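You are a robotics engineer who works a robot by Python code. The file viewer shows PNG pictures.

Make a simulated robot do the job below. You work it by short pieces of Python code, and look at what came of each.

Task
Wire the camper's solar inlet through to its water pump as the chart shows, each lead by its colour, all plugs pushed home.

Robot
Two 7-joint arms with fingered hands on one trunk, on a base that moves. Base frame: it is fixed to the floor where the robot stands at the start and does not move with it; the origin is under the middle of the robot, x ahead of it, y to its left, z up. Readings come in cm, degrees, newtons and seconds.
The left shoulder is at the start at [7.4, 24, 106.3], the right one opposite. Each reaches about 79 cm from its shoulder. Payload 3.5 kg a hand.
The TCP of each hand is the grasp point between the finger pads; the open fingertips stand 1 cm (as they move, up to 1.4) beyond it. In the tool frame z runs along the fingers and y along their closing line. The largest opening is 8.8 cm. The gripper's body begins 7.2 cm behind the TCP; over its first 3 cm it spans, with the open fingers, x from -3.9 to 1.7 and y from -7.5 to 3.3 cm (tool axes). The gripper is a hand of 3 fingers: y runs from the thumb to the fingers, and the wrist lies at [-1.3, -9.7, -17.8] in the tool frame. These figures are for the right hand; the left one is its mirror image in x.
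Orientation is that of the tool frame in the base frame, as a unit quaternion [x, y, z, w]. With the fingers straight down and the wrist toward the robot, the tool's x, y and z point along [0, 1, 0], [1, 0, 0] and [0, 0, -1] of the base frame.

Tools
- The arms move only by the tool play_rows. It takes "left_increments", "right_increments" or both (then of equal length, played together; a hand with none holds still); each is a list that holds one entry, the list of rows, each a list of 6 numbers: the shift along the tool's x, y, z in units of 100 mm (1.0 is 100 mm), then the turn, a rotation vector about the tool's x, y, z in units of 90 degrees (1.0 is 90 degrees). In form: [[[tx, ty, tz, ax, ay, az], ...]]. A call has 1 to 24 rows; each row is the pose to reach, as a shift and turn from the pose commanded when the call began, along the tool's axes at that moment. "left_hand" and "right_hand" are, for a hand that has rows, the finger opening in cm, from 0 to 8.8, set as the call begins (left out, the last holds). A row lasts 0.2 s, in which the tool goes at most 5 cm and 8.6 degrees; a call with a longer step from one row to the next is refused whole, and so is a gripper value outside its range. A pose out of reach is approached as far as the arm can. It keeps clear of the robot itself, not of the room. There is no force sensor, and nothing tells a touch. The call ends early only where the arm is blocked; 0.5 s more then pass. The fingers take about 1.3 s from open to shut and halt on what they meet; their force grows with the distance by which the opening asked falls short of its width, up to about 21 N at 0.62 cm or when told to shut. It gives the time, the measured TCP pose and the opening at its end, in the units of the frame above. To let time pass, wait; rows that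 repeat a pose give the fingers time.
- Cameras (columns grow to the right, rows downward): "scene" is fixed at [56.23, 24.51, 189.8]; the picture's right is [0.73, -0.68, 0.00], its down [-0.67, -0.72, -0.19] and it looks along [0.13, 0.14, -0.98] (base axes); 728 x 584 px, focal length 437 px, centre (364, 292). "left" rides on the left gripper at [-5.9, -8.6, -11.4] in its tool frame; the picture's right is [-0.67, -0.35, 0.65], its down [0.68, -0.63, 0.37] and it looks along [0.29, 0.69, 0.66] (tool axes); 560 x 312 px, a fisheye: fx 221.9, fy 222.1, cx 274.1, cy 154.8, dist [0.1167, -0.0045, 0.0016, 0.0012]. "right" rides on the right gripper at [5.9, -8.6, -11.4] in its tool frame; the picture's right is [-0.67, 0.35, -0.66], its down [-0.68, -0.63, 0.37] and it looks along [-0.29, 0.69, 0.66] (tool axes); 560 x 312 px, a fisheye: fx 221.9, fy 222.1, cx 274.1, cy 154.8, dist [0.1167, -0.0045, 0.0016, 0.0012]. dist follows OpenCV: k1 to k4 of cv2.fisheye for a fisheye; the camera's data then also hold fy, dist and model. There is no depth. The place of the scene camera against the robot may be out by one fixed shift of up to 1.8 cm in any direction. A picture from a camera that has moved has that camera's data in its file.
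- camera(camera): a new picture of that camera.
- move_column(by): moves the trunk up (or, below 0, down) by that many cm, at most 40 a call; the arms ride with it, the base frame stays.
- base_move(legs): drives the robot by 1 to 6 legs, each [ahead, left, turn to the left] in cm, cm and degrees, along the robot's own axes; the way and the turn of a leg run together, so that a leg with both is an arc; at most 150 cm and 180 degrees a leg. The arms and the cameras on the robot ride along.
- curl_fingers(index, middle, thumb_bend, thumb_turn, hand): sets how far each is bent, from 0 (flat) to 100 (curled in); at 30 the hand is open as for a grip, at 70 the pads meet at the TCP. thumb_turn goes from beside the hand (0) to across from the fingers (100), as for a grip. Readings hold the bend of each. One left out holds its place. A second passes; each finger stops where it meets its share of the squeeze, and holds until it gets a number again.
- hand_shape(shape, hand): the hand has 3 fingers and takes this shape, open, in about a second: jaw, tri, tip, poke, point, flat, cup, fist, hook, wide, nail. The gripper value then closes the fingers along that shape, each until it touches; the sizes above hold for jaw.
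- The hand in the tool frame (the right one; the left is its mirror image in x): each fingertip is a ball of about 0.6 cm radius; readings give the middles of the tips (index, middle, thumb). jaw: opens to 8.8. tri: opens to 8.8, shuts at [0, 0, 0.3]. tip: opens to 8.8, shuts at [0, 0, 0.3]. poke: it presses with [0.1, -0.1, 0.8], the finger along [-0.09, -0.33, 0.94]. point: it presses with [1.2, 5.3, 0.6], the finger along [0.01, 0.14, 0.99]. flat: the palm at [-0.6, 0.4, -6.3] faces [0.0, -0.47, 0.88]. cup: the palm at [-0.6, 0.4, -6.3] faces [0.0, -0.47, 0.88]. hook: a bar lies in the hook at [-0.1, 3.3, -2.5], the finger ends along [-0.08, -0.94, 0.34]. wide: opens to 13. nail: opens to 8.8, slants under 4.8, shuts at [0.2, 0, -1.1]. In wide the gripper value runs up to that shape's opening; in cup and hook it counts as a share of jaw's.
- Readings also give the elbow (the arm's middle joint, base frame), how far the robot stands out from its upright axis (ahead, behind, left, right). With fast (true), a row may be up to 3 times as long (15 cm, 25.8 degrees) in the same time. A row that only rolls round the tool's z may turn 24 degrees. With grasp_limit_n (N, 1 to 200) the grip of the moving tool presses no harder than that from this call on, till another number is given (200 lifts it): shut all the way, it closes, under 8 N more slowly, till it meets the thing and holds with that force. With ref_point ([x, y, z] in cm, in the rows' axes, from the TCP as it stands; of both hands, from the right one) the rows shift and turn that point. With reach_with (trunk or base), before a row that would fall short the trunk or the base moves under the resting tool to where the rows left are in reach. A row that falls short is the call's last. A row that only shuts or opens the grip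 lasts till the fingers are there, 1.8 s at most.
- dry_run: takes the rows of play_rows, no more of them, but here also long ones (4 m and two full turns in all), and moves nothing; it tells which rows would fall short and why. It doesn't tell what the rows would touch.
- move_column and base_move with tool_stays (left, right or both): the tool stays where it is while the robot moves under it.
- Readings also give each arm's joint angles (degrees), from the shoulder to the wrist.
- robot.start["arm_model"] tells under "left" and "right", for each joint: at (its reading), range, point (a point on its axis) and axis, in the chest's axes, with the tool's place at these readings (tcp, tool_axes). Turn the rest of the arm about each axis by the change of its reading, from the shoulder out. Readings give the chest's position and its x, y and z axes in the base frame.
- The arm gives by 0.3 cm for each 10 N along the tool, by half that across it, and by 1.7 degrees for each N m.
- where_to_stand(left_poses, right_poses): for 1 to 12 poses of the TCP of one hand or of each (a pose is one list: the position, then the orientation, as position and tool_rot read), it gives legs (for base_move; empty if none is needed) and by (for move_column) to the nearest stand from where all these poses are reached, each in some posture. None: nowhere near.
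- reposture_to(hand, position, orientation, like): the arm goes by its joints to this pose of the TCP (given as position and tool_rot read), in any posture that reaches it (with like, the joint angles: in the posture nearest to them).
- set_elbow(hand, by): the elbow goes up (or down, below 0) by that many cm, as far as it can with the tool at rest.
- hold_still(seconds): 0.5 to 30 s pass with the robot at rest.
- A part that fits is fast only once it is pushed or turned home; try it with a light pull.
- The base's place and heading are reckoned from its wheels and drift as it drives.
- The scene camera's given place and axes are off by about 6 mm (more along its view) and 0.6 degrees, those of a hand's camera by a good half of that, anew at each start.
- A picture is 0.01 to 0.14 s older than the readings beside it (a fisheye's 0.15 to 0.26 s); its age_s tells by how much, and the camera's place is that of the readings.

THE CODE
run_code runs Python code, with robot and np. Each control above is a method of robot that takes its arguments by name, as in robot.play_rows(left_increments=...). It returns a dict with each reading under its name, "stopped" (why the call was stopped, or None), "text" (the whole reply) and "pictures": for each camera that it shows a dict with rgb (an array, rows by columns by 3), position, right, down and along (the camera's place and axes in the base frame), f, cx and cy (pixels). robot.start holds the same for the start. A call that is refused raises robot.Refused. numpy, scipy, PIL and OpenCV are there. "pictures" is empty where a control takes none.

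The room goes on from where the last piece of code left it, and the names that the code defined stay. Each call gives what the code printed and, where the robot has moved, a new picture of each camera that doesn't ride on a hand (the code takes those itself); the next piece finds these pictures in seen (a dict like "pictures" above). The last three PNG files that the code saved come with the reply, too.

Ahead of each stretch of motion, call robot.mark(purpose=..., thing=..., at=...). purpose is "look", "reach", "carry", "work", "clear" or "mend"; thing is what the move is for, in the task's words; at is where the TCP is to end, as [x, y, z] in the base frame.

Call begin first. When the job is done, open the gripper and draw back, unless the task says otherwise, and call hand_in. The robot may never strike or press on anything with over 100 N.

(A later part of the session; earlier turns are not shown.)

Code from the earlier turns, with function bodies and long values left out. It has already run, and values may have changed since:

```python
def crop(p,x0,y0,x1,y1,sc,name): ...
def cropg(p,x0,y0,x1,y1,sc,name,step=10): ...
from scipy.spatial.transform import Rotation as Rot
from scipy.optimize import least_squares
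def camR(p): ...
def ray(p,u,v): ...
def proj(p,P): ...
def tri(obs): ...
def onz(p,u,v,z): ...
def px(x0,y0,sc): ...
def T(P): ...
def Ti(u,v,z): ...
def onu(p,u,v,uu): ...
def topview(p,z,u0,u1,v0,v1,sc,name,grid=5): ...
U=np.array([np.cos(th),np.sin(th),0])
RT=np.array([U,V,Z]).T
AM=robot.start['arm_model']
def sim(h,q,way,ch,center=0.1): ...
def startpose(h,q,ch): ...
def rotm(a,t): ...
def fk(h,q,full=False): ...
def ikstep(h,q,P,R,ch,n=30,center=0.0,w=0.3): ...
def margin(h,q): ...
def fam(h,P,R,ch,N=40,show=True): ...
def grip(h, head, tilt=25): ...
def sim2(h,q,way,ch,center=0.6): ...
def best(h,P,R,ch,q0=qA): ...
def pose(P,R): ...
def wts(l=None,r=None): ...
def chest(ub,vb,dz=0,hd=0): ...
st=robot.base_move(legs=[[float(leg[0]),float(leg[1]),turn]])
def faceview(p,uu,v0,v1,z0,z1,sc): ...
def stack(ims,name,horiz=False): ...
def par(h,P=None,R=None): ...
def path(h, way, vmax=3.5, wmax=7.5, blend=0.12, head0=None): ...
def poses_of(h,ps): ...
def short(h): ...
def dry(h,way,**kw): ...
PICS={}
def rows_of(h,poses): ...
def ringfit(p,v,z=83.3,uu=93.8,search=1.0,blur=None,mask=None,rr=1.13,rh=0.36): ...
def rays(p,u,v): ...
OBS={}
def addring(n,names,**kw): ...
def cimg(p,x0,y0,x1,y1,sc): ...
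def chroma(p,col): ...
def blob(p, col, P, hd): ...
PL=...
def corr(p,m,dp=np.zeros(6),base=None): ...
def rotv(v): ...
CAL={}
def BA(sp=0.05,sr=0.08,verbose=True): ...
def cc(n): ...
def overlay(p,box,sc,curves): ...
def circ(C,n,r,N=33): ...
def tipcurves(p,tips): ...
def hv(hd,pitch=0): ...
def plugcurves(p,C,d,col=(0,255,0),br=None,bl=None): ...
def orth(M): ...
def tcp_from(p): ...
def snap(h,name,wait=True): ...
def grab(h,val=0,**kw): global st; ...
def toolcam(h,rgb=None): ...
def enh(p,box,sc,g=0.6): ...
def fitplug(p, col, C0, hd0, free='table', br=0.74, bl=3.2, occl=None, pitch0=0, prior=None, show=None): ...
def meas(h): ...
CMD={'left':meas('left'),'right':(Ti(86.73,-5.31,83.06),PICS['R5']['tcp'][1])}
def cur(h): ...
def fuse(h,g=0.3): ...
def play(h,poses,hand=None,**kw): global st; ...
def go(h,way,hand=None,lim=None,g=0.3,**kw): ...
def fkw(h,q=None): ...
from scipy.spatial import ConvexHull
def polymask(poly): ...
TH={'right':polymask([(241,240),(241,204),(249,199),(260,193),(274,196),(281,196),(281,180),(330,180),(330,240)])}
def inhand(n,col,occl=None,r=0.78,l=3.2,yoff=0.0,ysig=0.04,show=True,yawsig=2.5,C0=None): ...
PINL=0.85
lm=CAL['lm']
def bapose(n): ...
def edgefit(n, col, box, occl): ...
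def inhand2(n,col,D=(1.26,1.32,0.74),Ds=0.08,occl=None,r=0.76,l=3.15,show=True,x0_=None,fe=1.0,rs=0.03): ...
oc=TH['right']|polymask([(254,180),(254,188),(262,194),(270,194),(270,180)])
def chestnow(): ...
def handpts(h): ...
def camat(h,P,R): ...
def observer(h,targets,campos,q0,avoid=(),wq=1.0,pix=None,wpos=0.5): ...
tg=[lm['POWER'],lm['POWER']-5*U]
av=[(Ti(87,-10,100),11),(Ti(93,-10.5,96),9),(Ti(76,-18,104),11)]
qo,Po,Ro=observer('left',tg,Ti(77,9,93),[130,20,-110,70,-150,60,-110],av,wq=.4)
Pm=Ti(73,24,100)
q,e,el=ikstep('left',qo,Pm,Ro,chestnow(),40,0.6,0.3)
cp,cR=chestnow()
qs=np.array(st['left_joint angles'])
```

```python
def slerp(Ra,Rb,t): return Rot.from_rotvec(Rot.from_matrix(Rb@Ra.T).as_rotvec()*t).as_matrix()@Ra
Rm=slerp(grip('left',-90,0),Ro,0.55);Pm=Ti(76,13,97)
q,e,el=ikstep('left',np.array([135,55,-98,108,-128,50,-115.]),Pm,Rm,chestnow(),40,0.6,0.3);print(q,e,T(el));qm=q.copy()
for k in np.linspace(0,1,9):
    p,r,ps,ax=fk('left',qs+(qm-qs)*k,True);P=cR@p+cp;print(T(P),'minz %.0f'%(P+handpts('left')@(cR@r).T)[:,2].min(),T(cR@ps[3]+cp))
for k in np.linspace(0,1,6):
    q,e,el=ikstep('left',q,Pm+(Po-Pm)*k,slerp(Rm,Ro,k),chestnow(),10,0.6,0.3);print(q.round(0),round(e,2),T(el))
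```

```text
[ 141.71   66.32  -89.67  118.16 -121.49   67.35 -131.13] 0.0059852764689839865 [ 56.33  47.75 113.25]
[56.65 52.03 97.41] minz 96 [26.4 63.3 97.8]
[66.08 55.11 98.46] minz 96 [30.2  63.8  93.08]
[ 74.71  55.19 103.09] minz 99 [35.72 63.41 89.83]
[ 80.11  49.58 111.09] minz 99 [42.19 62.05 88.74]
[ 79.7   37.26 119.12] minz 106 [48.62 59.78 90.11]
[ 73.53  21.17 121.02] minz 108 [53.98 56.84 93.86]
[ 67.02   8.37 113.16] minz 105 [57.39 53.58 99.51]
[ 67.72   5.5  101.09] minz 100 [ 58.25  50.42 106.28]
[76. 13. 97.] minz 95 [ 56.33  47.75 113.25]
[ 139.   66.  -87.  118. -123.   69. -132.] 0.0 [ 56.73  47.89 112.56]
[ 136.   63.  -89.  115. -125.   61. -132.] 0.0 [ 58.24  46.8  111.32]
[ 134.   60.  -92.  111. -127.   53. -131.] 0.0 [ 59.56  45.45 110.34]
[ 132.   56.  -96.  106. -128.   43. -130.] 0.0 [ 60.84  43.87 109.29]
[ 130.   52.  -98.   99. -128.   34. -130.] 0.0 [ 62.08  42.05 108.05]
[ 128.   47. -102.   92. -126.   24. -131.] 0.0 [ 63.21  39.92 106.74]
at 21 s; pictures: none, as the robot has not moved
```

```python
def line(h,P1,R1,vmax=3.5,wmax=7):
    P0,R0_=cur(h);ang=np.degrees(np.linalg.norm(Rot.from_matrix(R1@R0_.T).as_rotvec()));n=int(np.ceil(max(np.linalg.norm(P1-P0)/vmax,ang/wmax)))+2
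    vel=np.ones(n);vel[0]=vel[-1]=0.4
    if n>4: vel[1]=vel[-2]=0.8
    return [(P0+(P1-P0)*t,slerp(R0_,R1,t)) for t in np.cumsum(vel)/vel.sum()]
robot.mark(purpose='look',thing='purple plug and the POWER socket, from the side',at=Po.tolist())
st=robot.reposture_to(hand='left',position=Pm.tolist(),orientation=Rot.from_matrix(Rm).as_quat().tolist(),like=qm.tolist())
CMD['left']=meas('left');short('left');print(T(CMD['left'][0]-Pm))
print(robot.dry_run(left_increments=rows_of('left',line('left',Po,Ro)))['text'])
```

```text
left t 27.5 stopped None [  76.04   12.91   97.05 -116.67    0.82] open 8.77 q [141.5, 66.3, -87.8, 118.4, -121.6, 69.3, -131.9] elbow [ 56.52  47.95 113.06]
[ 0.04 -0.09  0.05]
every row is in reach
left fingertips at the last pose, as now bent (base frame): [[87.5, 20.9, 87.6], [88.4, 22.0, 87.7], [80.4, 26.7, 83.9]]
at 28 s; pictures: scene
```

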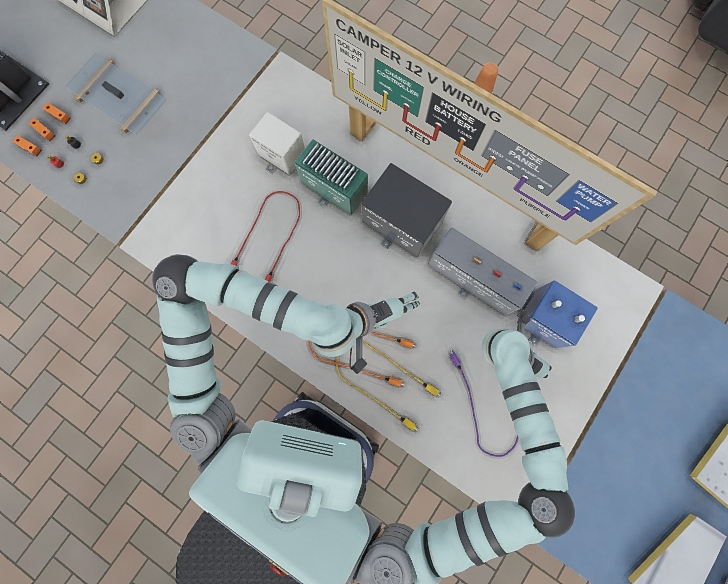

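```python
snap('left','L2')
play('left',line('left',Po,Ro),hand=3.4);short('left');fuse('left')
snap('left','L3');snap('right','R11');crop(PICS['L3'],0,0,560,312,2.5,'l.png');crop(PICS['L2'],0,0,560,312,2,'l2.png')
cropg(PICS['L3'],300,20,400,100,12,'a.png');print(st['right_fingertips'])
```

```text
left t 29.6 stopped None [  87.32    4.04   85.95 -137.98   -2.82] open 3.34 q [120.3, 48.0, -88.6, 93.1, -128.7, 34.3, -141.7] elbow [ 63.63  41.76 103.67]
   meas-cmd [ 0.02 -0.05 -0.01] rot [ 0.18 -0.26  0.19]
[[0.48, -0.08, 0.18], [-0.82, 0.29, 0.29], [-0.13, 0.25, -0.05]]
at 30 s; pictures: scene, l.png, l2.png, a.png
```

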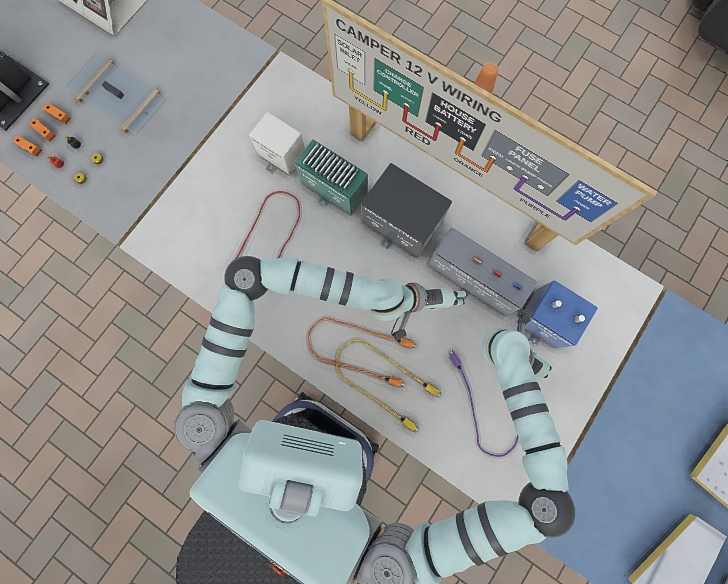

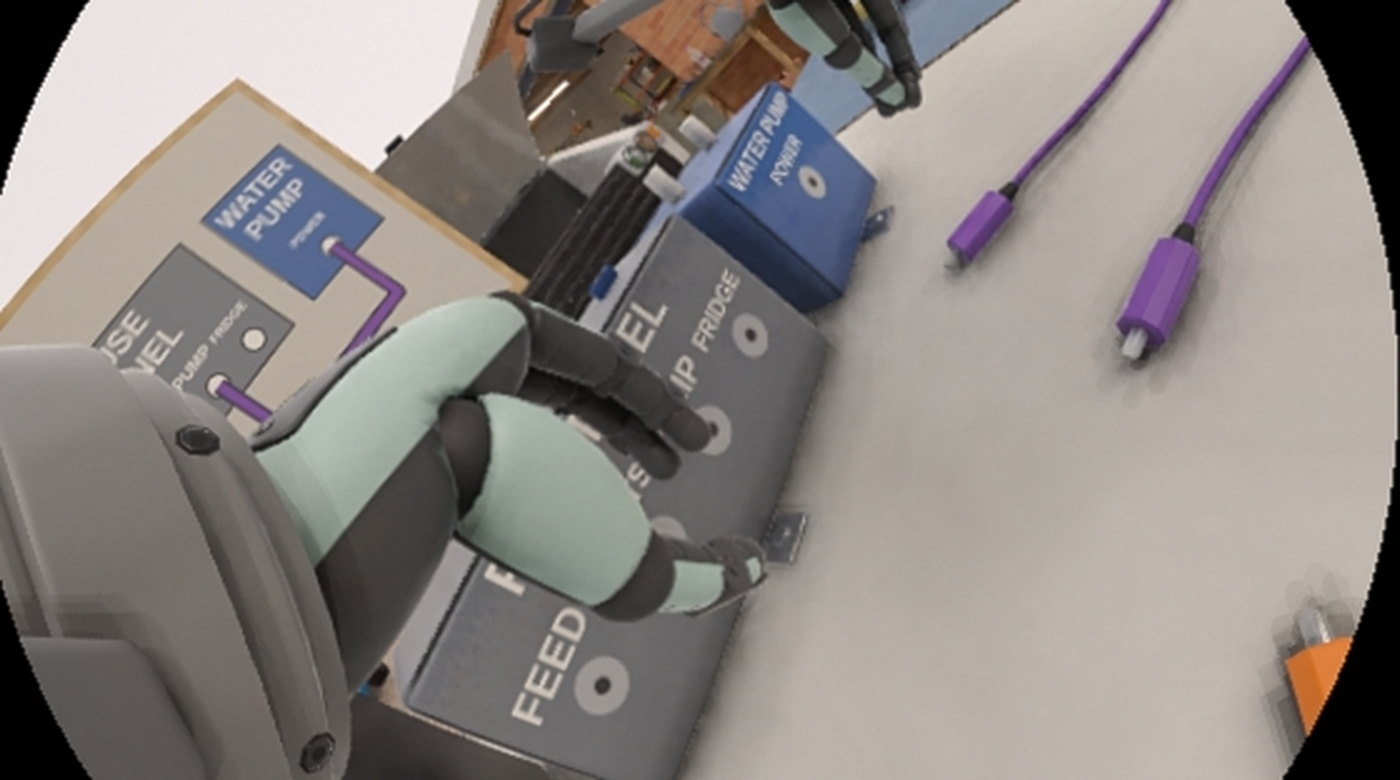

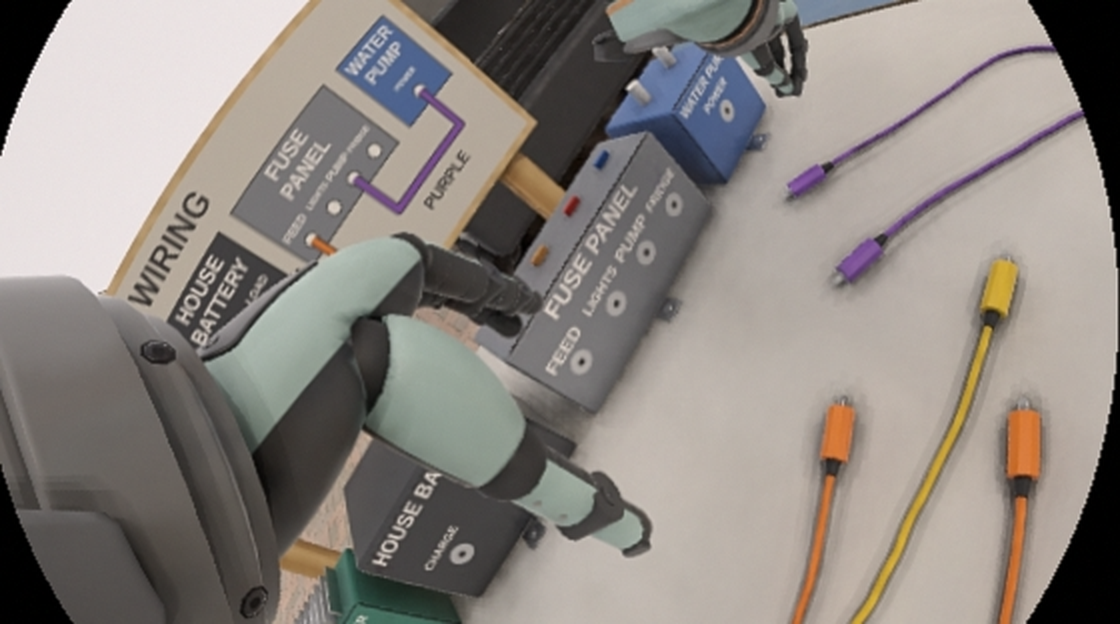

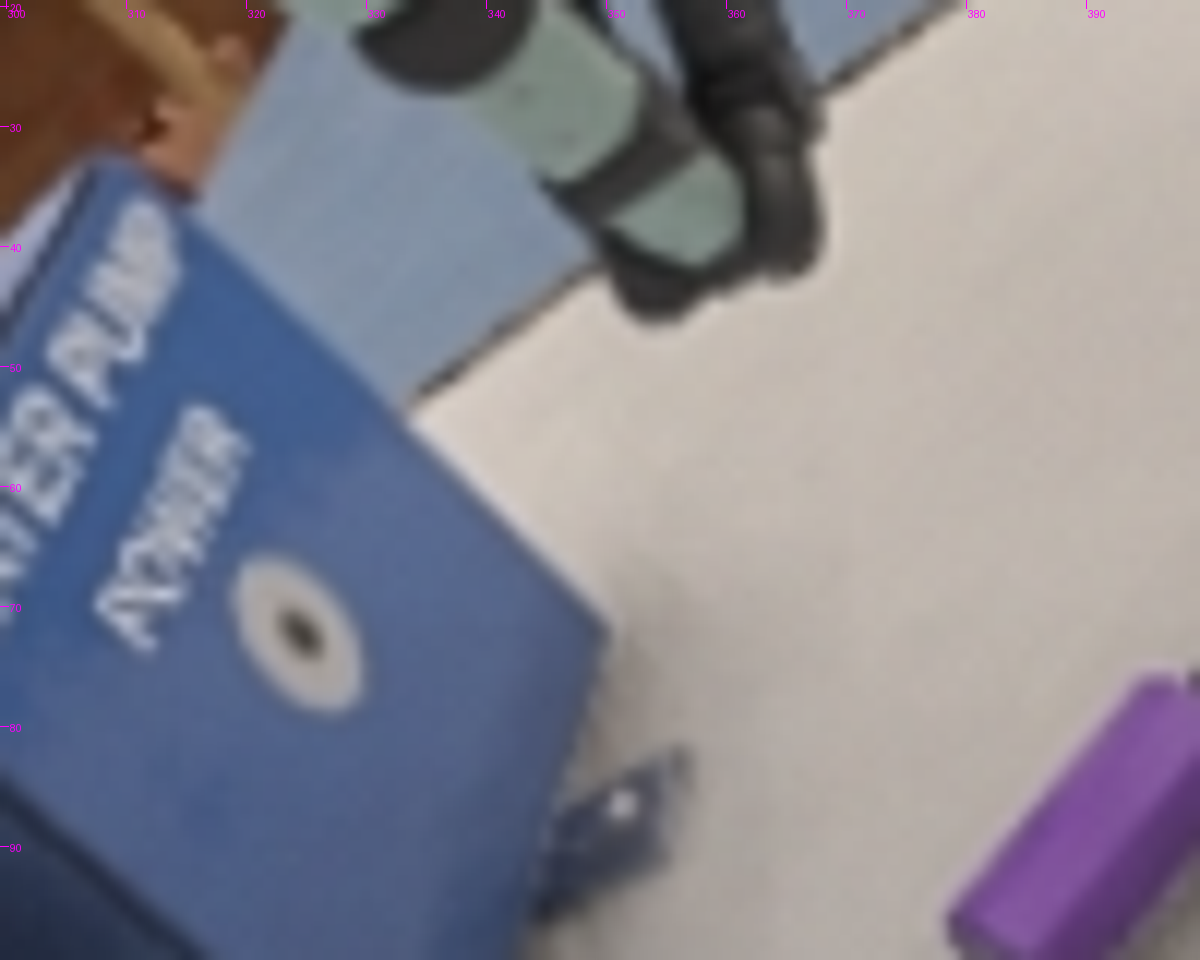

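```python
addring('L2',['POWER','FRIDGE','PUMP','LIGHTS','FEED','CHARGE'],uu=94.3);addring('L3',['POWER','FRIDGE','FEED'],uu=94.3);addring('R11',['POWER'],uu=94.3)
for k in('o_far','o_near','y_far'): OBS['L2',k]=blob(PICS['L2'],PL[k][0],lm[k],PL[k][3])
BA(sp=0.08);lm=CAL['lm'];zp=lm['o_far'][2]
for n,a,b in(('L3',(392,88),(464,115)),('L2',(403,91),(430,130))):
    for uv in(a,b): print(n,fitplug(cc(n),'purple',onz(cc(n),*uv,zp),60,br=.76,bl=3.1))
robot.mark(purpose='mend',thing='purple lead, slipped plug',at=Ti(84,-11,79.3).tolist())
st=robot.hand_shape(shape='nail',hand='right');print(st['text'])
snap('left','L4');snap('right','R12');crop(PICS['R12'],0,0,560,312,2.5,'r.png');cropg(PICS['L4'],270,0,420,100,8,'a.png')
```

```text
L2 POWER [363.1   54.81] [-18.98  82.97   1.13   0.34   0.48] 3.1
L2 FRIDGE [336.59 101.88] [-6.52 83.    1.1   0.34  0.49] 2.7
L2 PUMP [322.74 125.83] [-1.03 83.02  1.11  0.35  0.52] 3.1
L2 LIGHTS [307.71 151.36] [ 4.44 83.05  1.1   0.32  0.54] 3.6
L2 FEED [290.31 180.52] [10.4  83.06  1.11  0.31  0.64] 3.3
L2 CHARGE [230.62 276.47] [30.21 83.13  1.11  0.34  0.41] 4.4
L3 POWER [324.52  72.31] [-18.72  83.1    1.11   0.35   0.49] 3.1
L3 FRIDGE [299.82 133.54] [-6.47 83.07  1.09  0.32  0.46] 2.6
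L3 FEED [240.5 273.8] [10.19 83.05  1.09  0.32  0.36] 1.9
R11 POWER [166.22 144.74] [-18.89  83.41   1.1    0.34   0.78] 3.8
left [-0.27 -0.02 -0.27  0.18 -0.1  -0.05] +- [0.06 0.05 0.07 0.1  0.1  0.11]
right [-0.14  0.31 -0.16  0.38 -0.2  -0.06] +- [0.05 0.05 0.06 0.11 0.09 0.11]
scene [ 1.07 -0.09 -0.51  0.16  0.03  0.29] +- [0.76 0.59 0.25 0.3  0.4  0.11]
base [ 0.17  0.33 -0.2 ] +- [0.12 0.19 0.12]
plane [94.3  -0.03 83.07] +- [0.07 0.11 0.07]
zp [-4.05] +- [0.06]
{'SOLAR': [94.32, 63.58, 83.07], 'PANEL': [94.31, 50.15, 83.07], 'BATTERY': [94.31, 42.14, 83.07], 'CHARGE': [94.3, 30.16, 83.08], 'LOAD': [94.3, 21.16, 83.07], 'FEED': [94.29, 10.16, 83.06], 'LIGHTS': [94.29, 4.16, 83.06], 'PUMP': [94.28, -1.34, 83.07], 'FRIDGE': [94.28, -6.87, 83.06], 'POWER': [94.28, -19.37, 83.07], 'o_far': [74.06, 6.79, 79.0], 'o_near': [64.51, 3.89, 79.02], 'p_far': [87.3, -4.76, 79.01], 'p_near': [77.29, -5.09, 79.01], 'r_l': [65.16, 55.15, 79.02], 'r_r': [67.15, 45.37, 79.02], 'y_far': [68.01, -4.67, 79.03], 'y_near': [58.02, -4.52, 79.03]}
L0 rms 0.13 [-0.02  0.03 -0.05  0.01  0.01 -0.02]
L1 rms 0.04 [-0.03  0.05 -0.06  0.    0.04  0.03]
L2 rms 0.09 [ 0.03 -0.01  0.03 -0.04 -0.04  0.04]
L3 rms 0.06 [-0.1  -0.    0.06  0.01 -0.   -0.03]
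R0 rms 0.16 [ 0.03 -0.02  0.01  0.01  0.01 -0.01]
R1 rms 0.12 [ 0.1   0.03 -0.03 -0.02 -0.01 -0.01]
R10 rms 0.02 [-0.05  0.02 -0.03 -0.    0.    0.  ]
R11 rms 0.02 [ 0.06 -0.    0.03  0.   -0.   -0.  ]
R2 rms 0.09 [-0.06 -0.13 -0.05 -0.04  0.    0.02]
R3 rms 0.05 [-0.09 -0.06 -0.03  0.02  0.    0.  ]
R5 rms 0.05 [-0.06  0.09 -0.11 -0.02  0.01  0.01]
R6 rms 0.02 [ 0.03  0.02  0.14  0.02 -0.01 -0.  ]
R7 rms 0.07 [ 0.05  0.01  0.01  0.01  0.01 -0.01]
R8 rms 0.04 [ 0.08 -0.03  0.06  0.   -0.   -0.01]
R9 rms 0.02 [ 0.03 -0.    0.04 -0.   -0.01  0.  ]
S0 rms 0.16 
L3 (array([ 84.68, -12.84,  79.  ]), np.float64(46.817375451371426), np.float64(0.7546251493710486), np.float64(3.011397318765404))
L3 (array([77.49, -5.24, 79.  ]), np.float64(61.91980463263011), np.float64(0.771505370899144), np.float64(2.9725566966349906))
L2 (array([ 84.64, -12.93,  79.  ]), np.float64(48.24617626895057), np.float64(0.7599540602050431), np.float64(3.152978145942035))
L2 (array([77.39, -5.38, 79.  ]), np.float64(61.987219230938756), np.float64(0.7874583898091311), np.float64(3.063531424290474))
time: 30.5
left_position: [84.07, 23.86, 85.95]
left_tool_rot: [0.87, 0.452, 0.114, 0.162]
left_opening: 3.37
left_shape: jaw
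left_bend: [54.0, 55.0, 55.0, 100.0]
left_fingertips: [[-0.52, 2.29, 0.48], [0.91, 2.28, 0.33], [-0.01, -2.36, 0.19]]
left_joint angles: [120.3, 48.1, -88.5, 93.2, -128.9, 34.3, -141.5]
left_elbow: [52.41, 55.19, 103.67]
right_position: [88.85, 1.15, 84.18]
right_tool_rot: [0.989, 0.085, 0.121, -0.009]
right_opening: 8.13
right_shape: nail
right_bend: [32.0, 91.0, 32.0, 98.0]
right_fingertips: [[0.18, 4.68, 0.29], [-0.77, -0.49, -3.72], [-0.05, -4.64, 0.29]]
right_joint angles: [129.8, 63.1, -106.3, 89.0, -140.6, 120.0, -74.0]
right_elbow: [65.12, -13.19, 107.72]
trunk travel left (down, up): [-6.3, 39.2]
robot x, y, heading: [17.92, 14.13, 13.9]
stands out: [71.3, 26.5, 38.1, 45.5]
chest position: [26.76, 16.2, 96.27]
chest axes: [[0.8916, 0.2182, -0.3968], [-0.2375, 0.9714, 0.0005], [0.3855, 0.0938, 0.9179]]
at 32 s; pictures: scene, r.png, a.png
```

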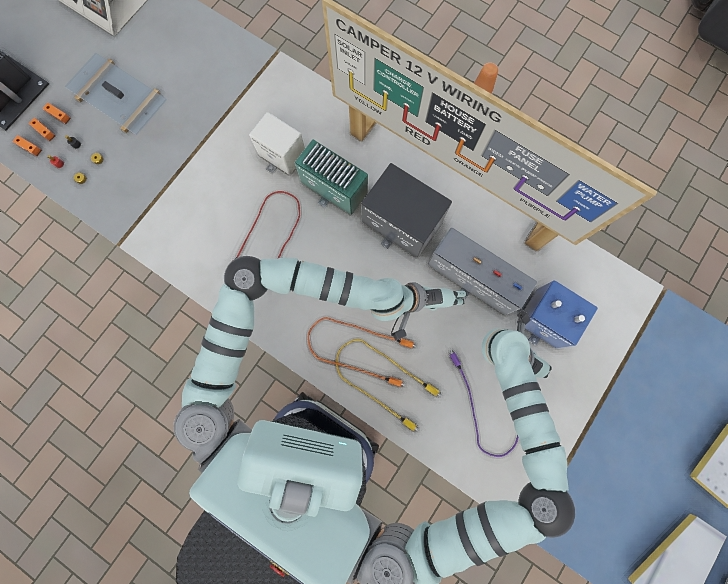

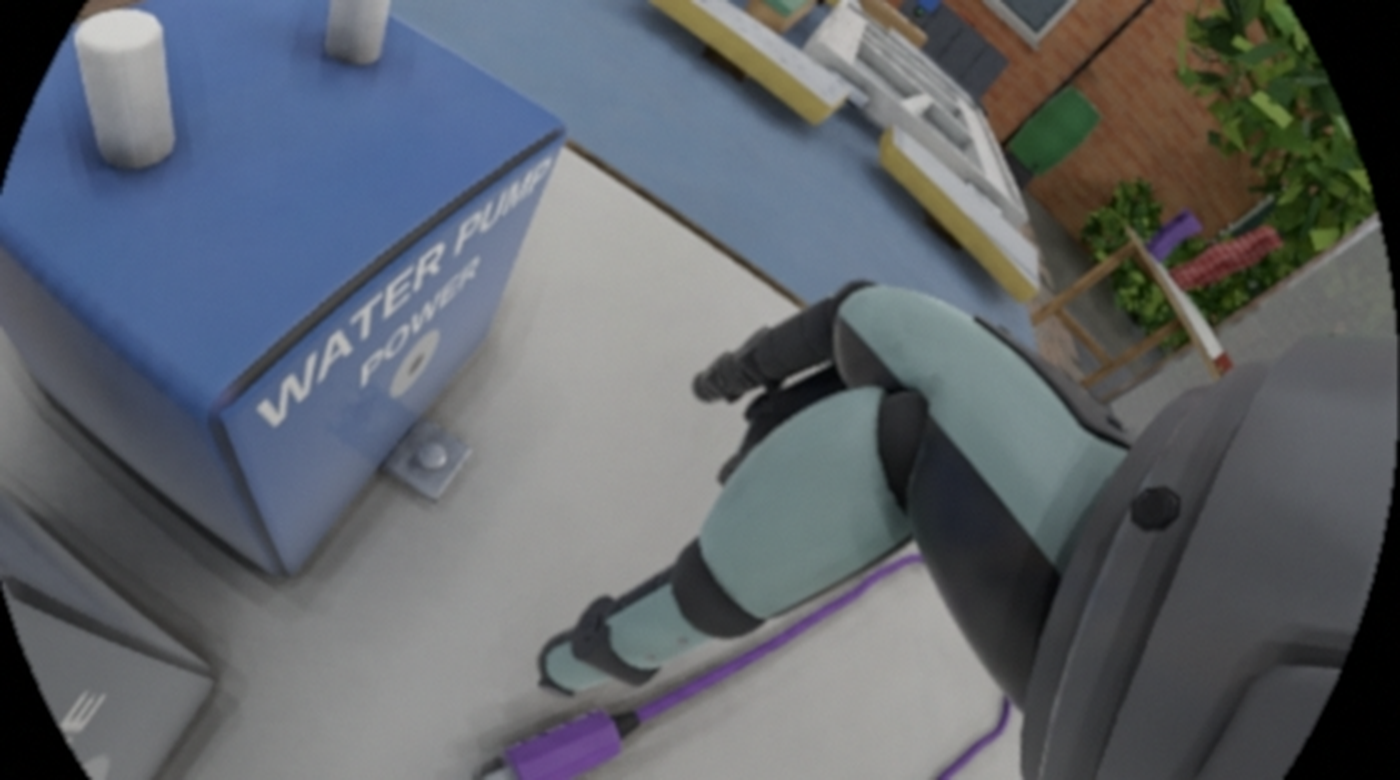

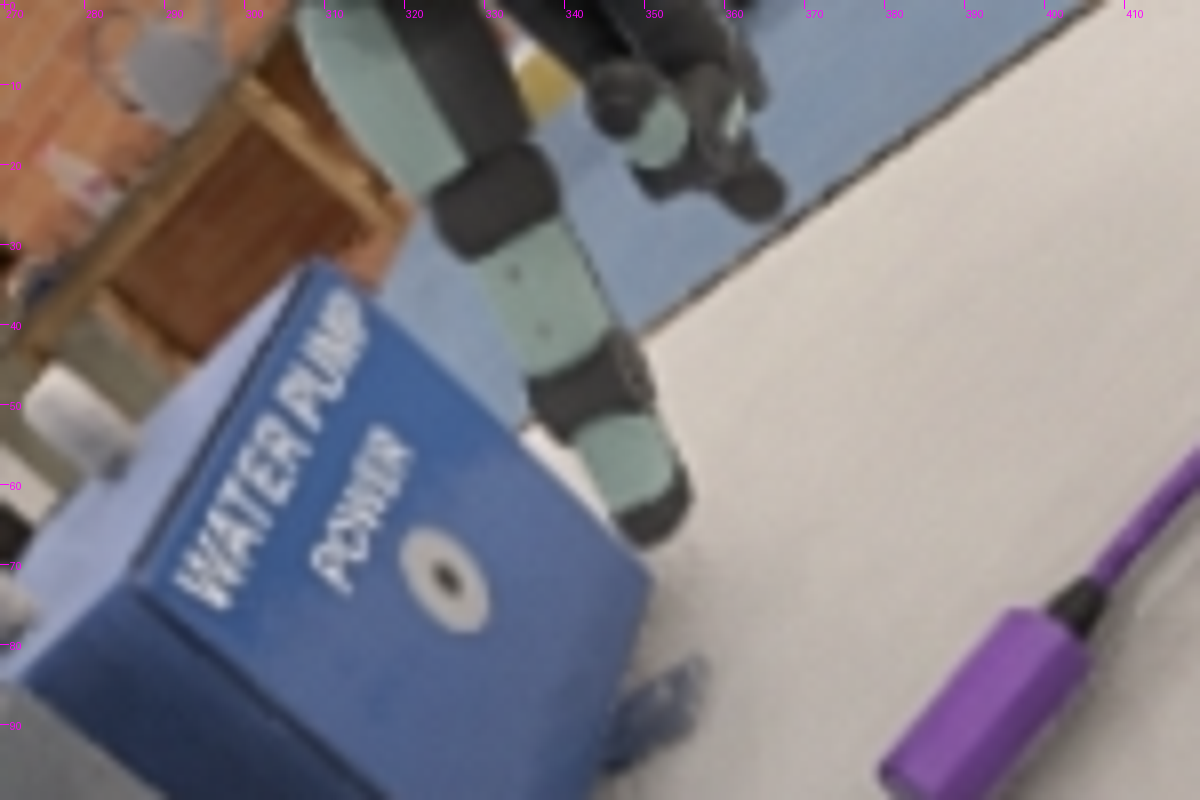

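```python
d_=hv(47.5);c=Ti(84.66,-12.88,81.2)
go('right',[(*T(c),47.5,16)],hand=2.8,vmax=2.5)
snap('left','L5');snap('right','R13');print(st['right_fingertips'],st['right_bend'])
cropg(PICS['R13'],200,130,330,250,7,'r.png');cropg(PICS['L5'],320,10,440,120,8,'a.png')
```

```text
right t 36.0 stopped None [ 84.66 -12.88  81.2   47.5   16.  ] open 2.8 q [122.8, 75.8, -99.0, 113.3, -144.1, 87.1, -84.9] elbow [ 56.47 -33.45 105.76]
   meas-cmd [-0.11 -0.14  0.19] rot [-0.06  0.1  -0.12]
[[0.05, 2.0, -1.05], [-0.89, -0.22, -3.91], [0.11, -2.01, -1.12]] [68.0, 93.0, 50.0, 100.0]
at 36 s; pictures: scene, r.png, a.png
```

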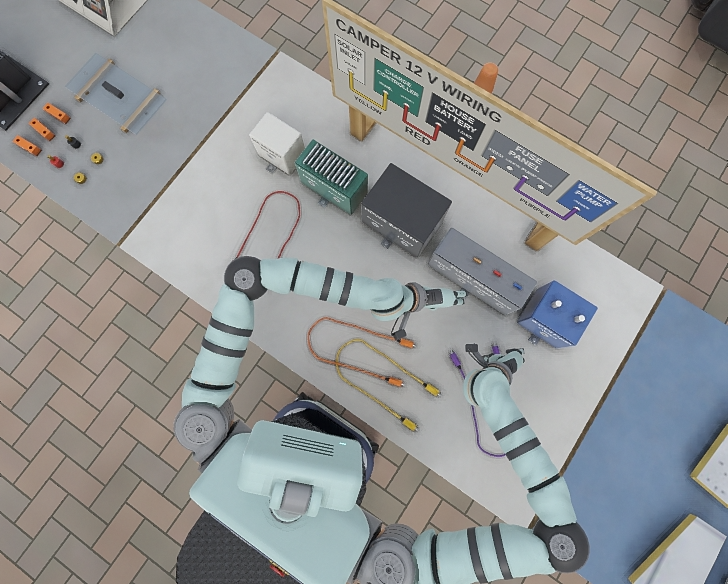

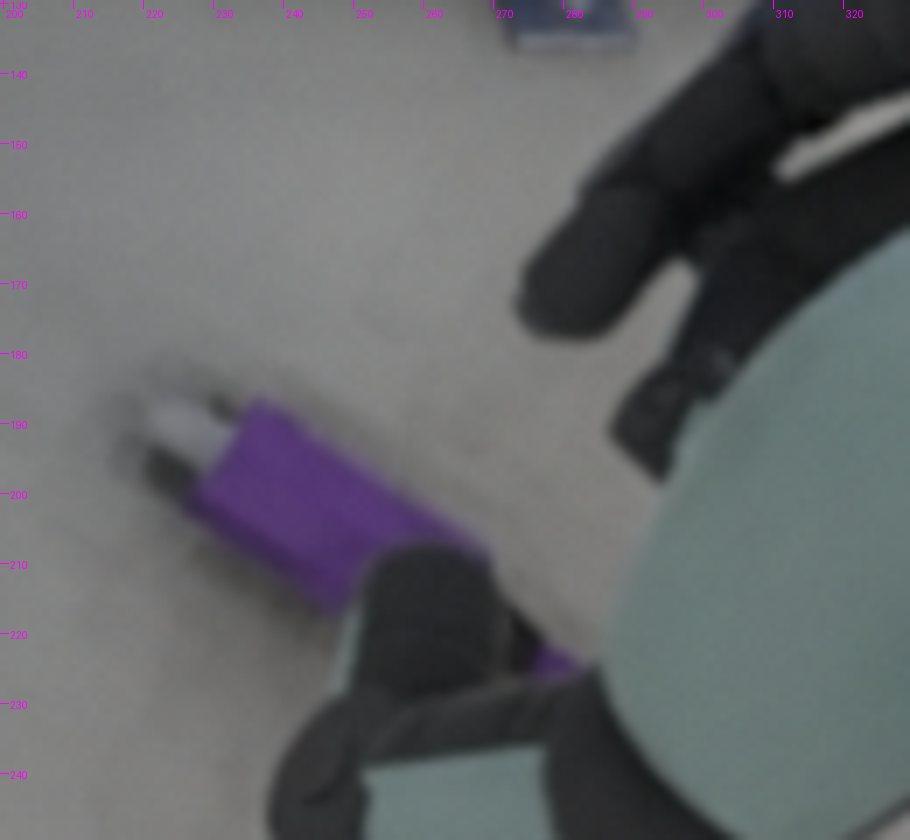

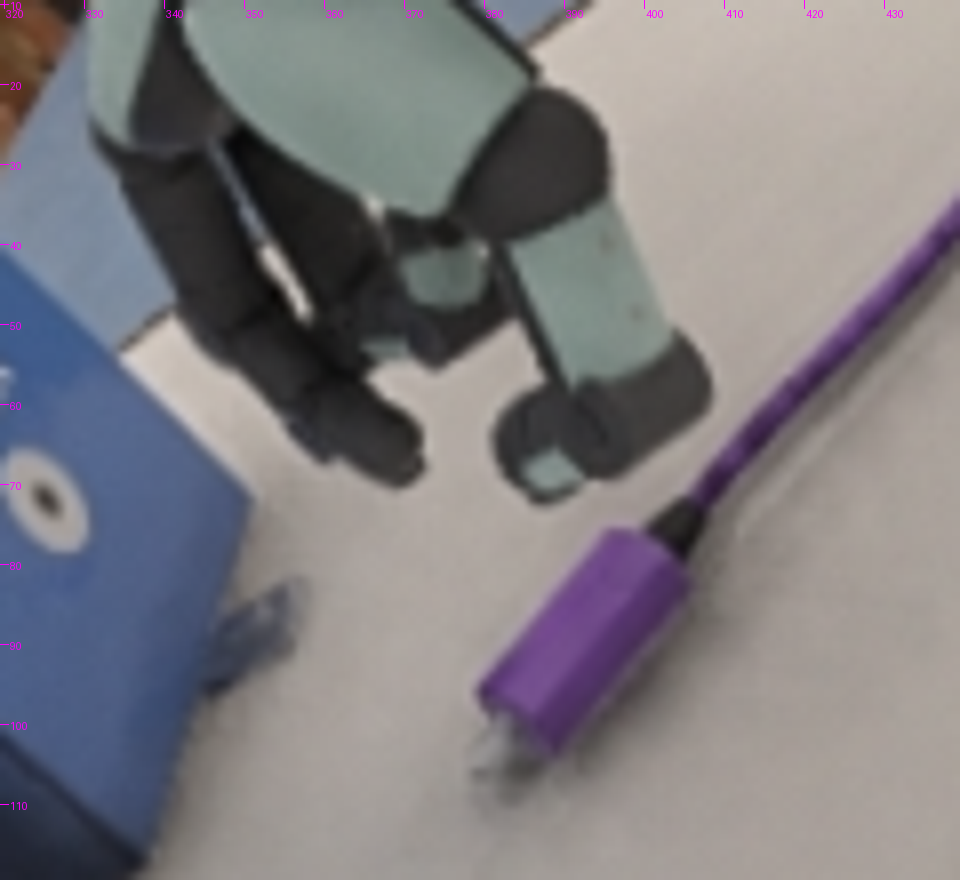

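```python
p=corr(PICS['R13'],CAL['right']);print(fitplug(p,'purple',Ti(84.66,-12.88,zp),47.5,br=.76,bl=3.1,occl=polymask([(248,240),(250,210),(260,205),(272,208),(290,240)])),T(PICS['R13']['tcp'][0]),par('right'))
c=Ti(84.66,-12.88,77.85)+0.2*d_
go('right',[(*T(c),47.5,16)],vmax=1.2,g=0)
snap('left','L6');snap('right','R14');print(st['right_fingertips'],st['right_bend'],par('right',*fkw('right')))
cropg(PICS['R14'],200,130,330,250,7,'r.png');cropg(PICS['L6'],320,10,440,120,8,'a.png')
```

```text
(array([ 84.76, -12.93,  79.  ]), np.float64(46.202663575349845), np.float64(0.7587006803583798), np.float64(3.0992915741122835)) [ 84.54 -13.03  81.37] [ 84.63 -12.92  81.26  47.46  15.97]
right t 37.9 stopped None [ 84.8  -12.73  77.85  47.5   16.  ] open 2.8 q [118.4, 73.5, -99.7, 112.2, -147.5, 84.6, -80.8] elbow [ 57.43 -32.95 104.12]
   meas-cmd [ 0.13 -0.09 -0.09] rot [-0.05  0.18 -0.15]
[[0.05, 2.0, -1.05], [-0.82, -0.36, -4.05], [0.11, -2.01, -1.12]] [68.0, 93.0, 50.0, 100.0] [ 84.72 -13.01  78.13  47.11  16.02]
at 38 s; pictures: scene, r.png, a.png
```

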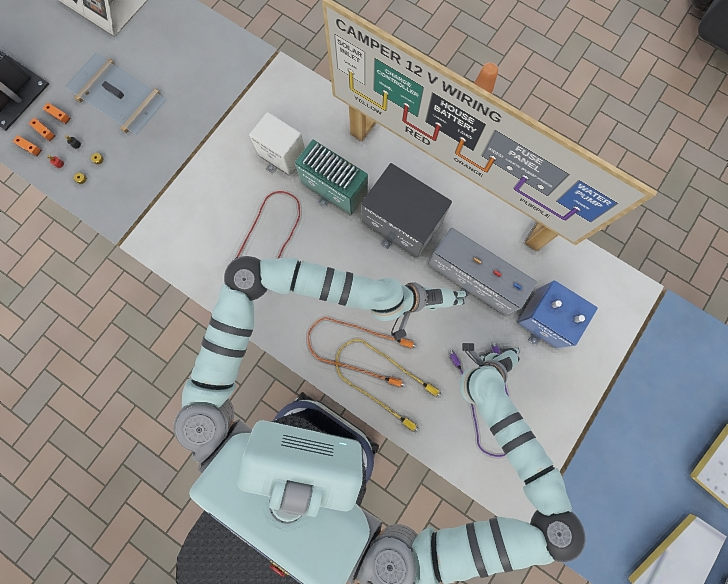

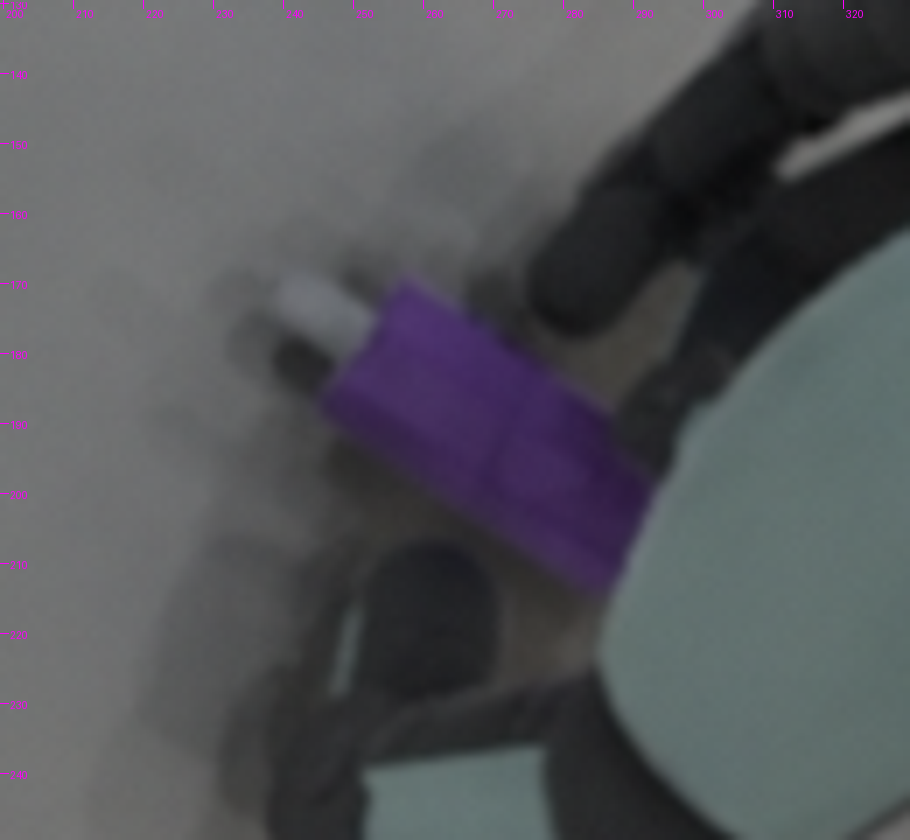

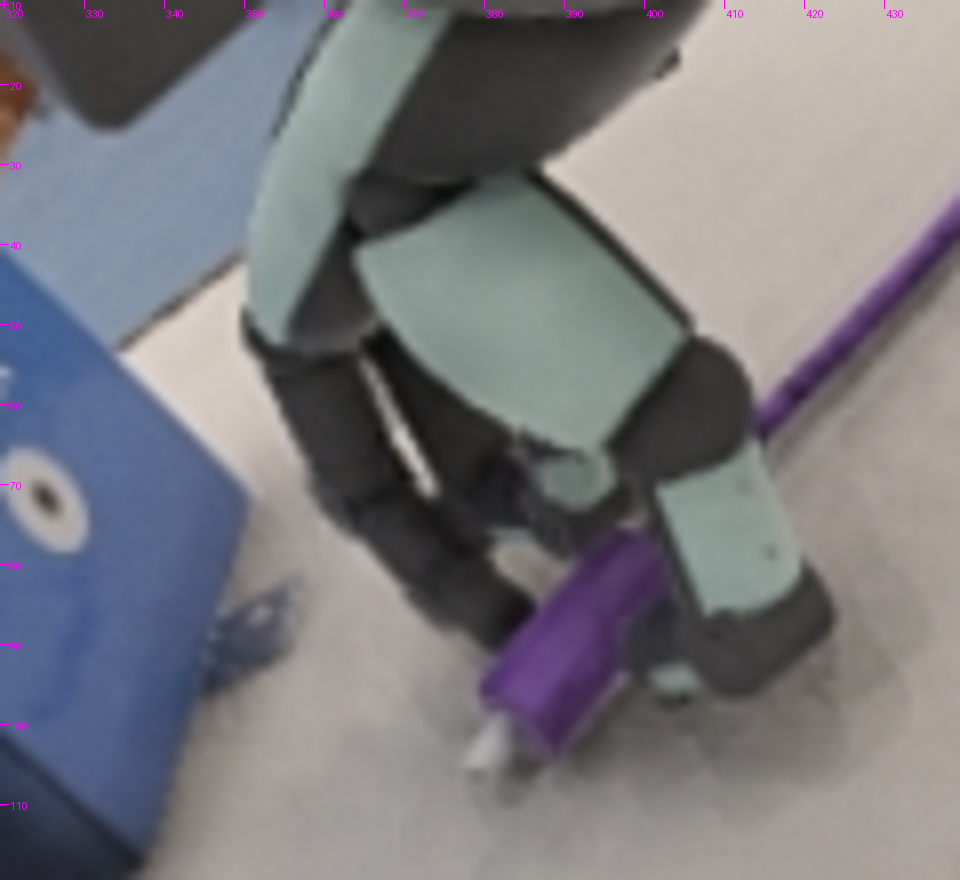

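```python
grab('right',0,grasp_limit_n=10)
snap('left','L7');snap('right','R15');print(st['right_bend'])
cropg(PICS['R15'],200,130,330,250,7,'r.png');cropg(PICS['L7'],320,10,440,120,8,'a.png')
```

```text
right t 39.4 stopped None [ 84.8  -12.73  77.85  47.5   16.  ] open 1.15 q [118.4, 73.5, -99.7, 112.3, -147.5, 84.6, -80.7] elbow [ 57.43 -32.95 104.12]
[[0.35, 0.88, -1.08], [-0.87, -0.29, -4.14], [0.2, -1.46, -1.23]]
[74.0, 94.0, 50.0, 100.0]
at 39 s; pictures: scene, r.png, a.png
```

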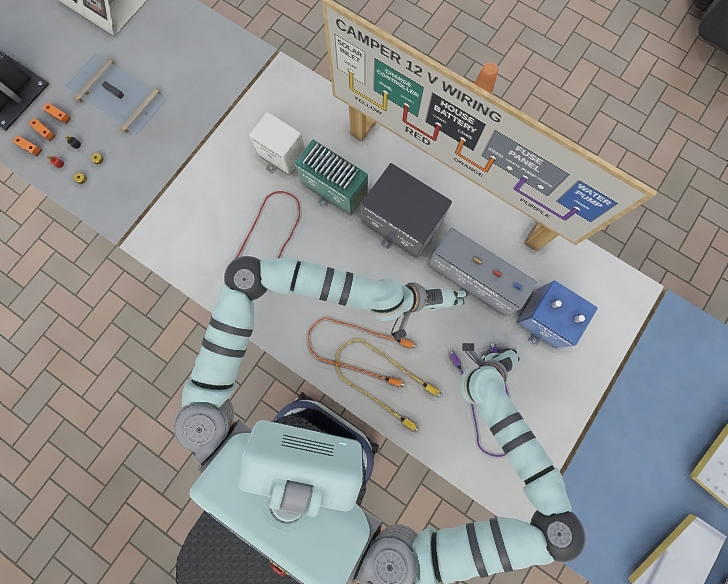

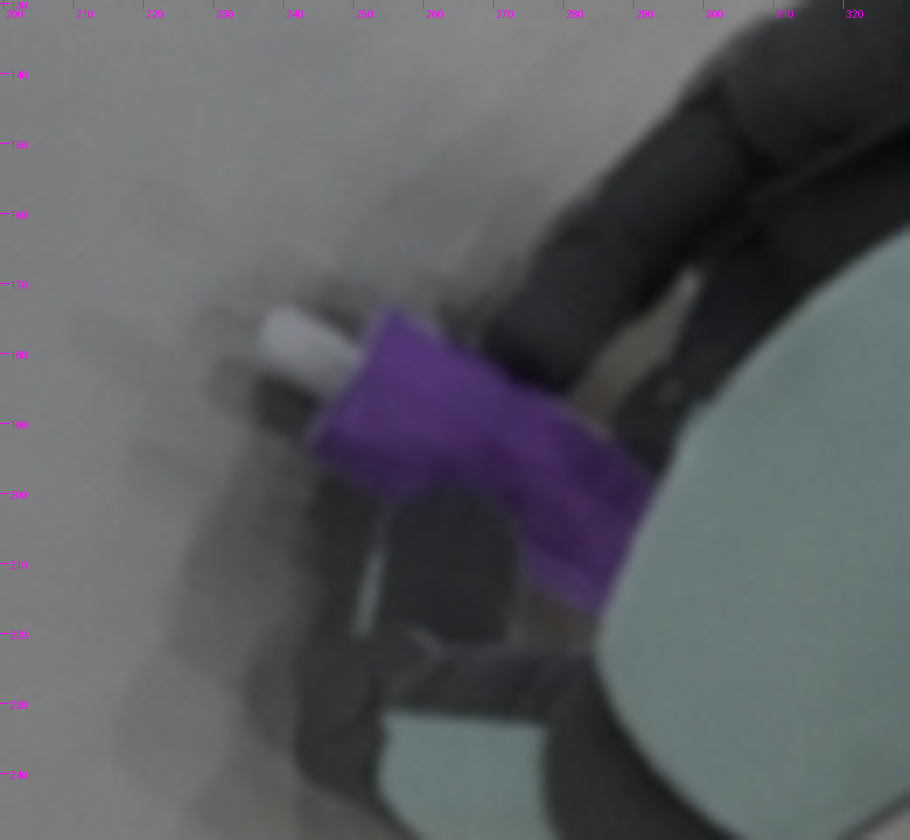

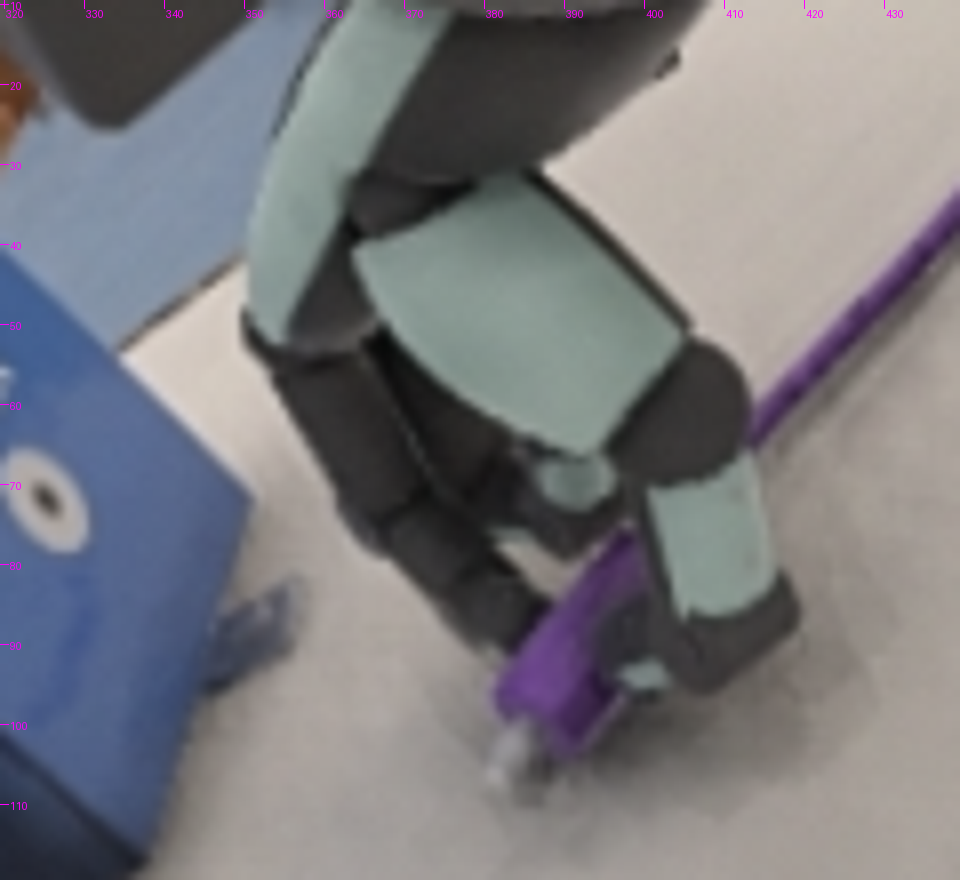

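```python
robot.mark(purpose='carry',thing='purple lead, plug to the water pump POWER socket',at=Ti(92.8,-19.3,82.0).tolist())
go('right',[(84.9,-13.3,81.0,43,16)],vmax=1.0)
snap('left','L8');snap('right','R16');print(st['right_fingertips'],st['right_bend'])
cropg(PICS['R16'],200,130,330,250,7,'r.png');cropg(PICS['L8'],320,10,440,120,8,'a.png')
```

```text
right t 40.9 stopped None [ 84.9 -13.3  81.   43.   16. ] open 0.94 q [122.5, 74.2, -99.2, 111.6, -145.1, 90.0, -82.7] elbow [ 57.24 -33.03 105.74]
   meas-cmd [ 0.16 -0.05 -0.04] rot [-0.06  0.14  0.18]
[[0.33, 0.92, -0.98], [-0.74, -0.14, -4.9], [0.19, -1.32, -1.18]] [74.0, 100.0, 50.0, 100.0]
at 41 s; pictures: scene, r.png, a.png
```

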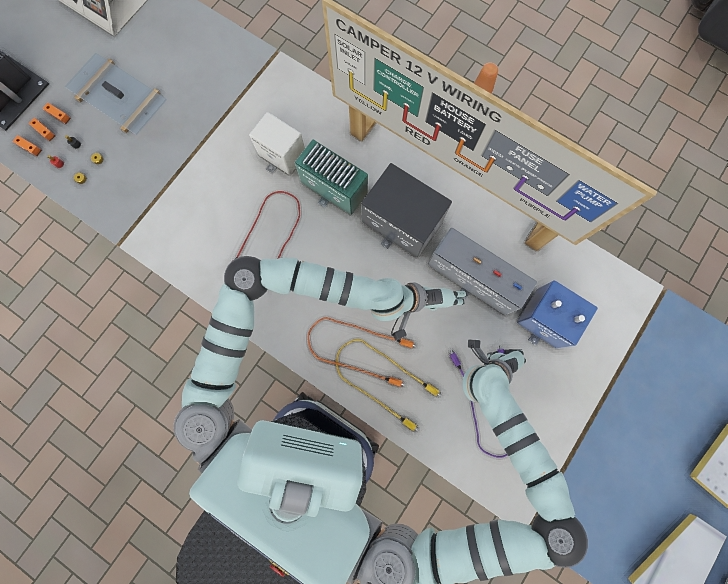

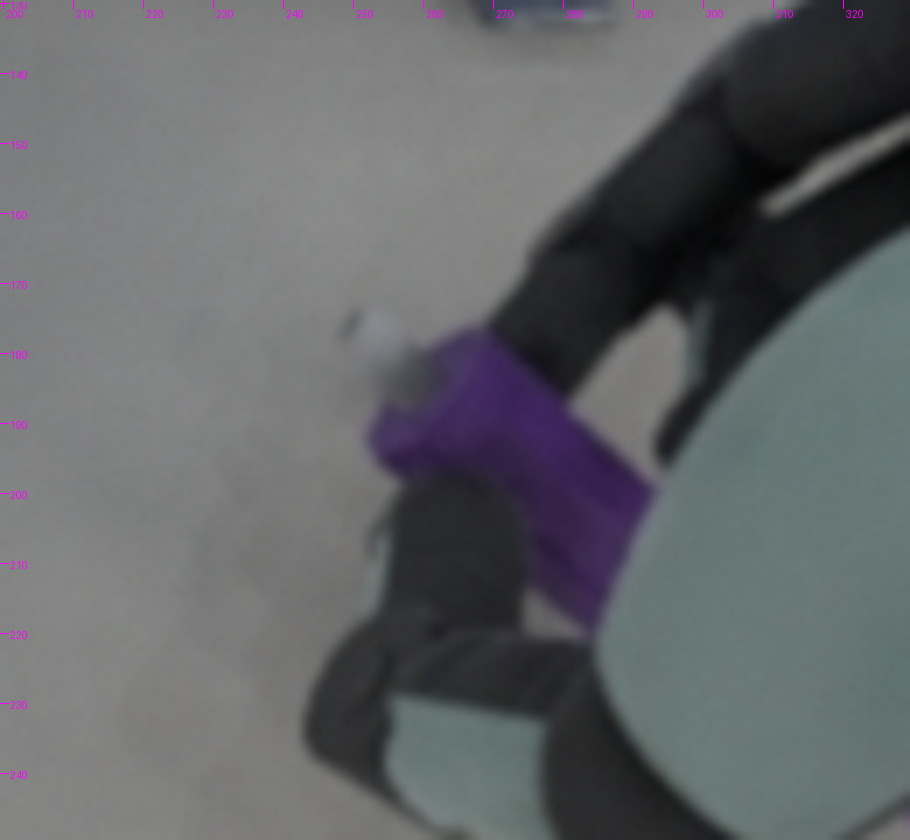

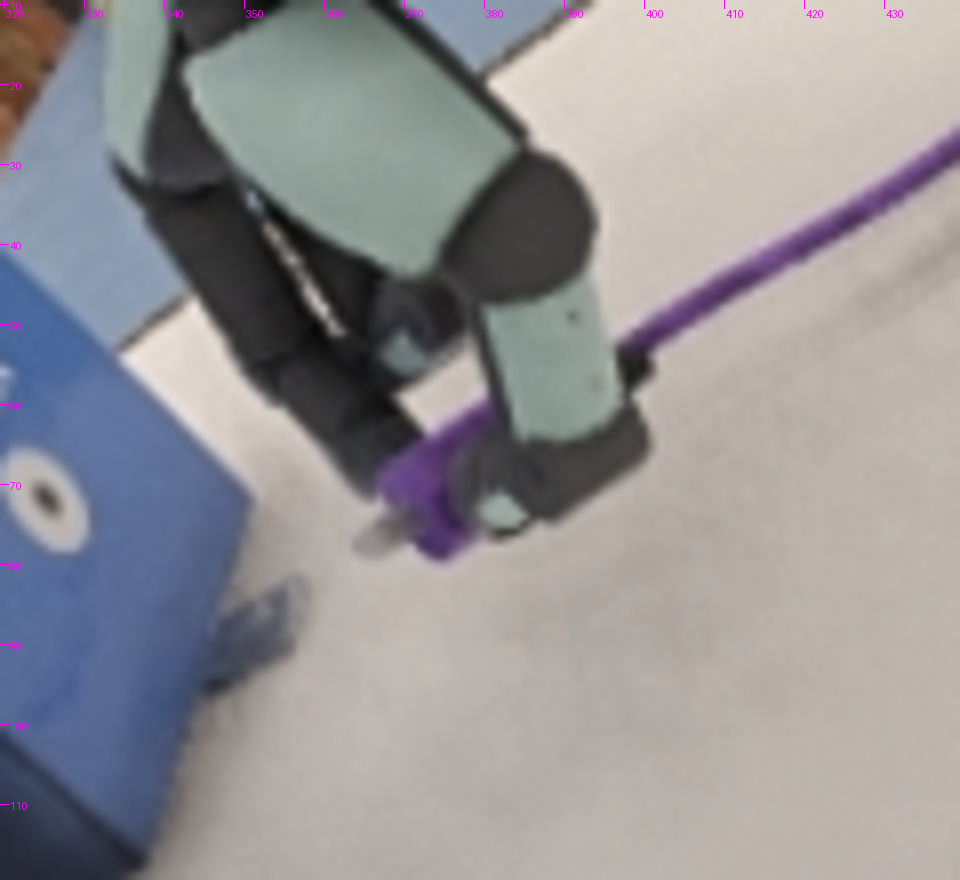

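```python
def cmdcam(h,rgb,PR=None):
    P,R=PR or CMD[h];q=camat(h,P,R);q['rgb']=rgb;return q
cl=dict(cc('L3'));cl['rgb']=PICS['L8']['rgb'];cr=cmdcam('right',PICS['R16']['rgb'])
P,R=CMD['right']
for nm,a,b in(('tip',(251.5,176.5),(364.5,77.3)),('front',(259.5,185),(371.7,73.3))):
    X,e=tri([(cr,*a),(cl,*b)]);print(nm,T(X),e,R.T@(X-P))
print([T(P+R@np.array(t)) for t in st['right_fingertips']])
crop(PICS['L8'],0,0,560,312,2.5,'l.png');crop(enh(PICS['R16'],(0,0,560,312),1,.7),0,0,560,312,2.5,'r.png')
stack([overlay(enh(cr,(235,160,305,230),1),(235,160,305,230),10,[]),overlay(cl,(350,35,420,105),10,tipcurves(dict(cl,tcp=(P,R)),st['right_fingertips']))],'a.png',True)
```

```text
tip [ 85.89 -12.2   82.44] [0.01, 0.01] [ 1.79 -0.17 -1.  ]
front [ 85.28 -12.74  82.14] [0.07, 0.07] [ 0.93 -0.19 -0.93]
[array([ 85.61, -13.95,  82.02]), array([ 83.35, -14.62,  85.5 ]), array([ 83.94, -12.45,  82.18])]
at 41 s; pictures: l.png, r.png, a.png
```

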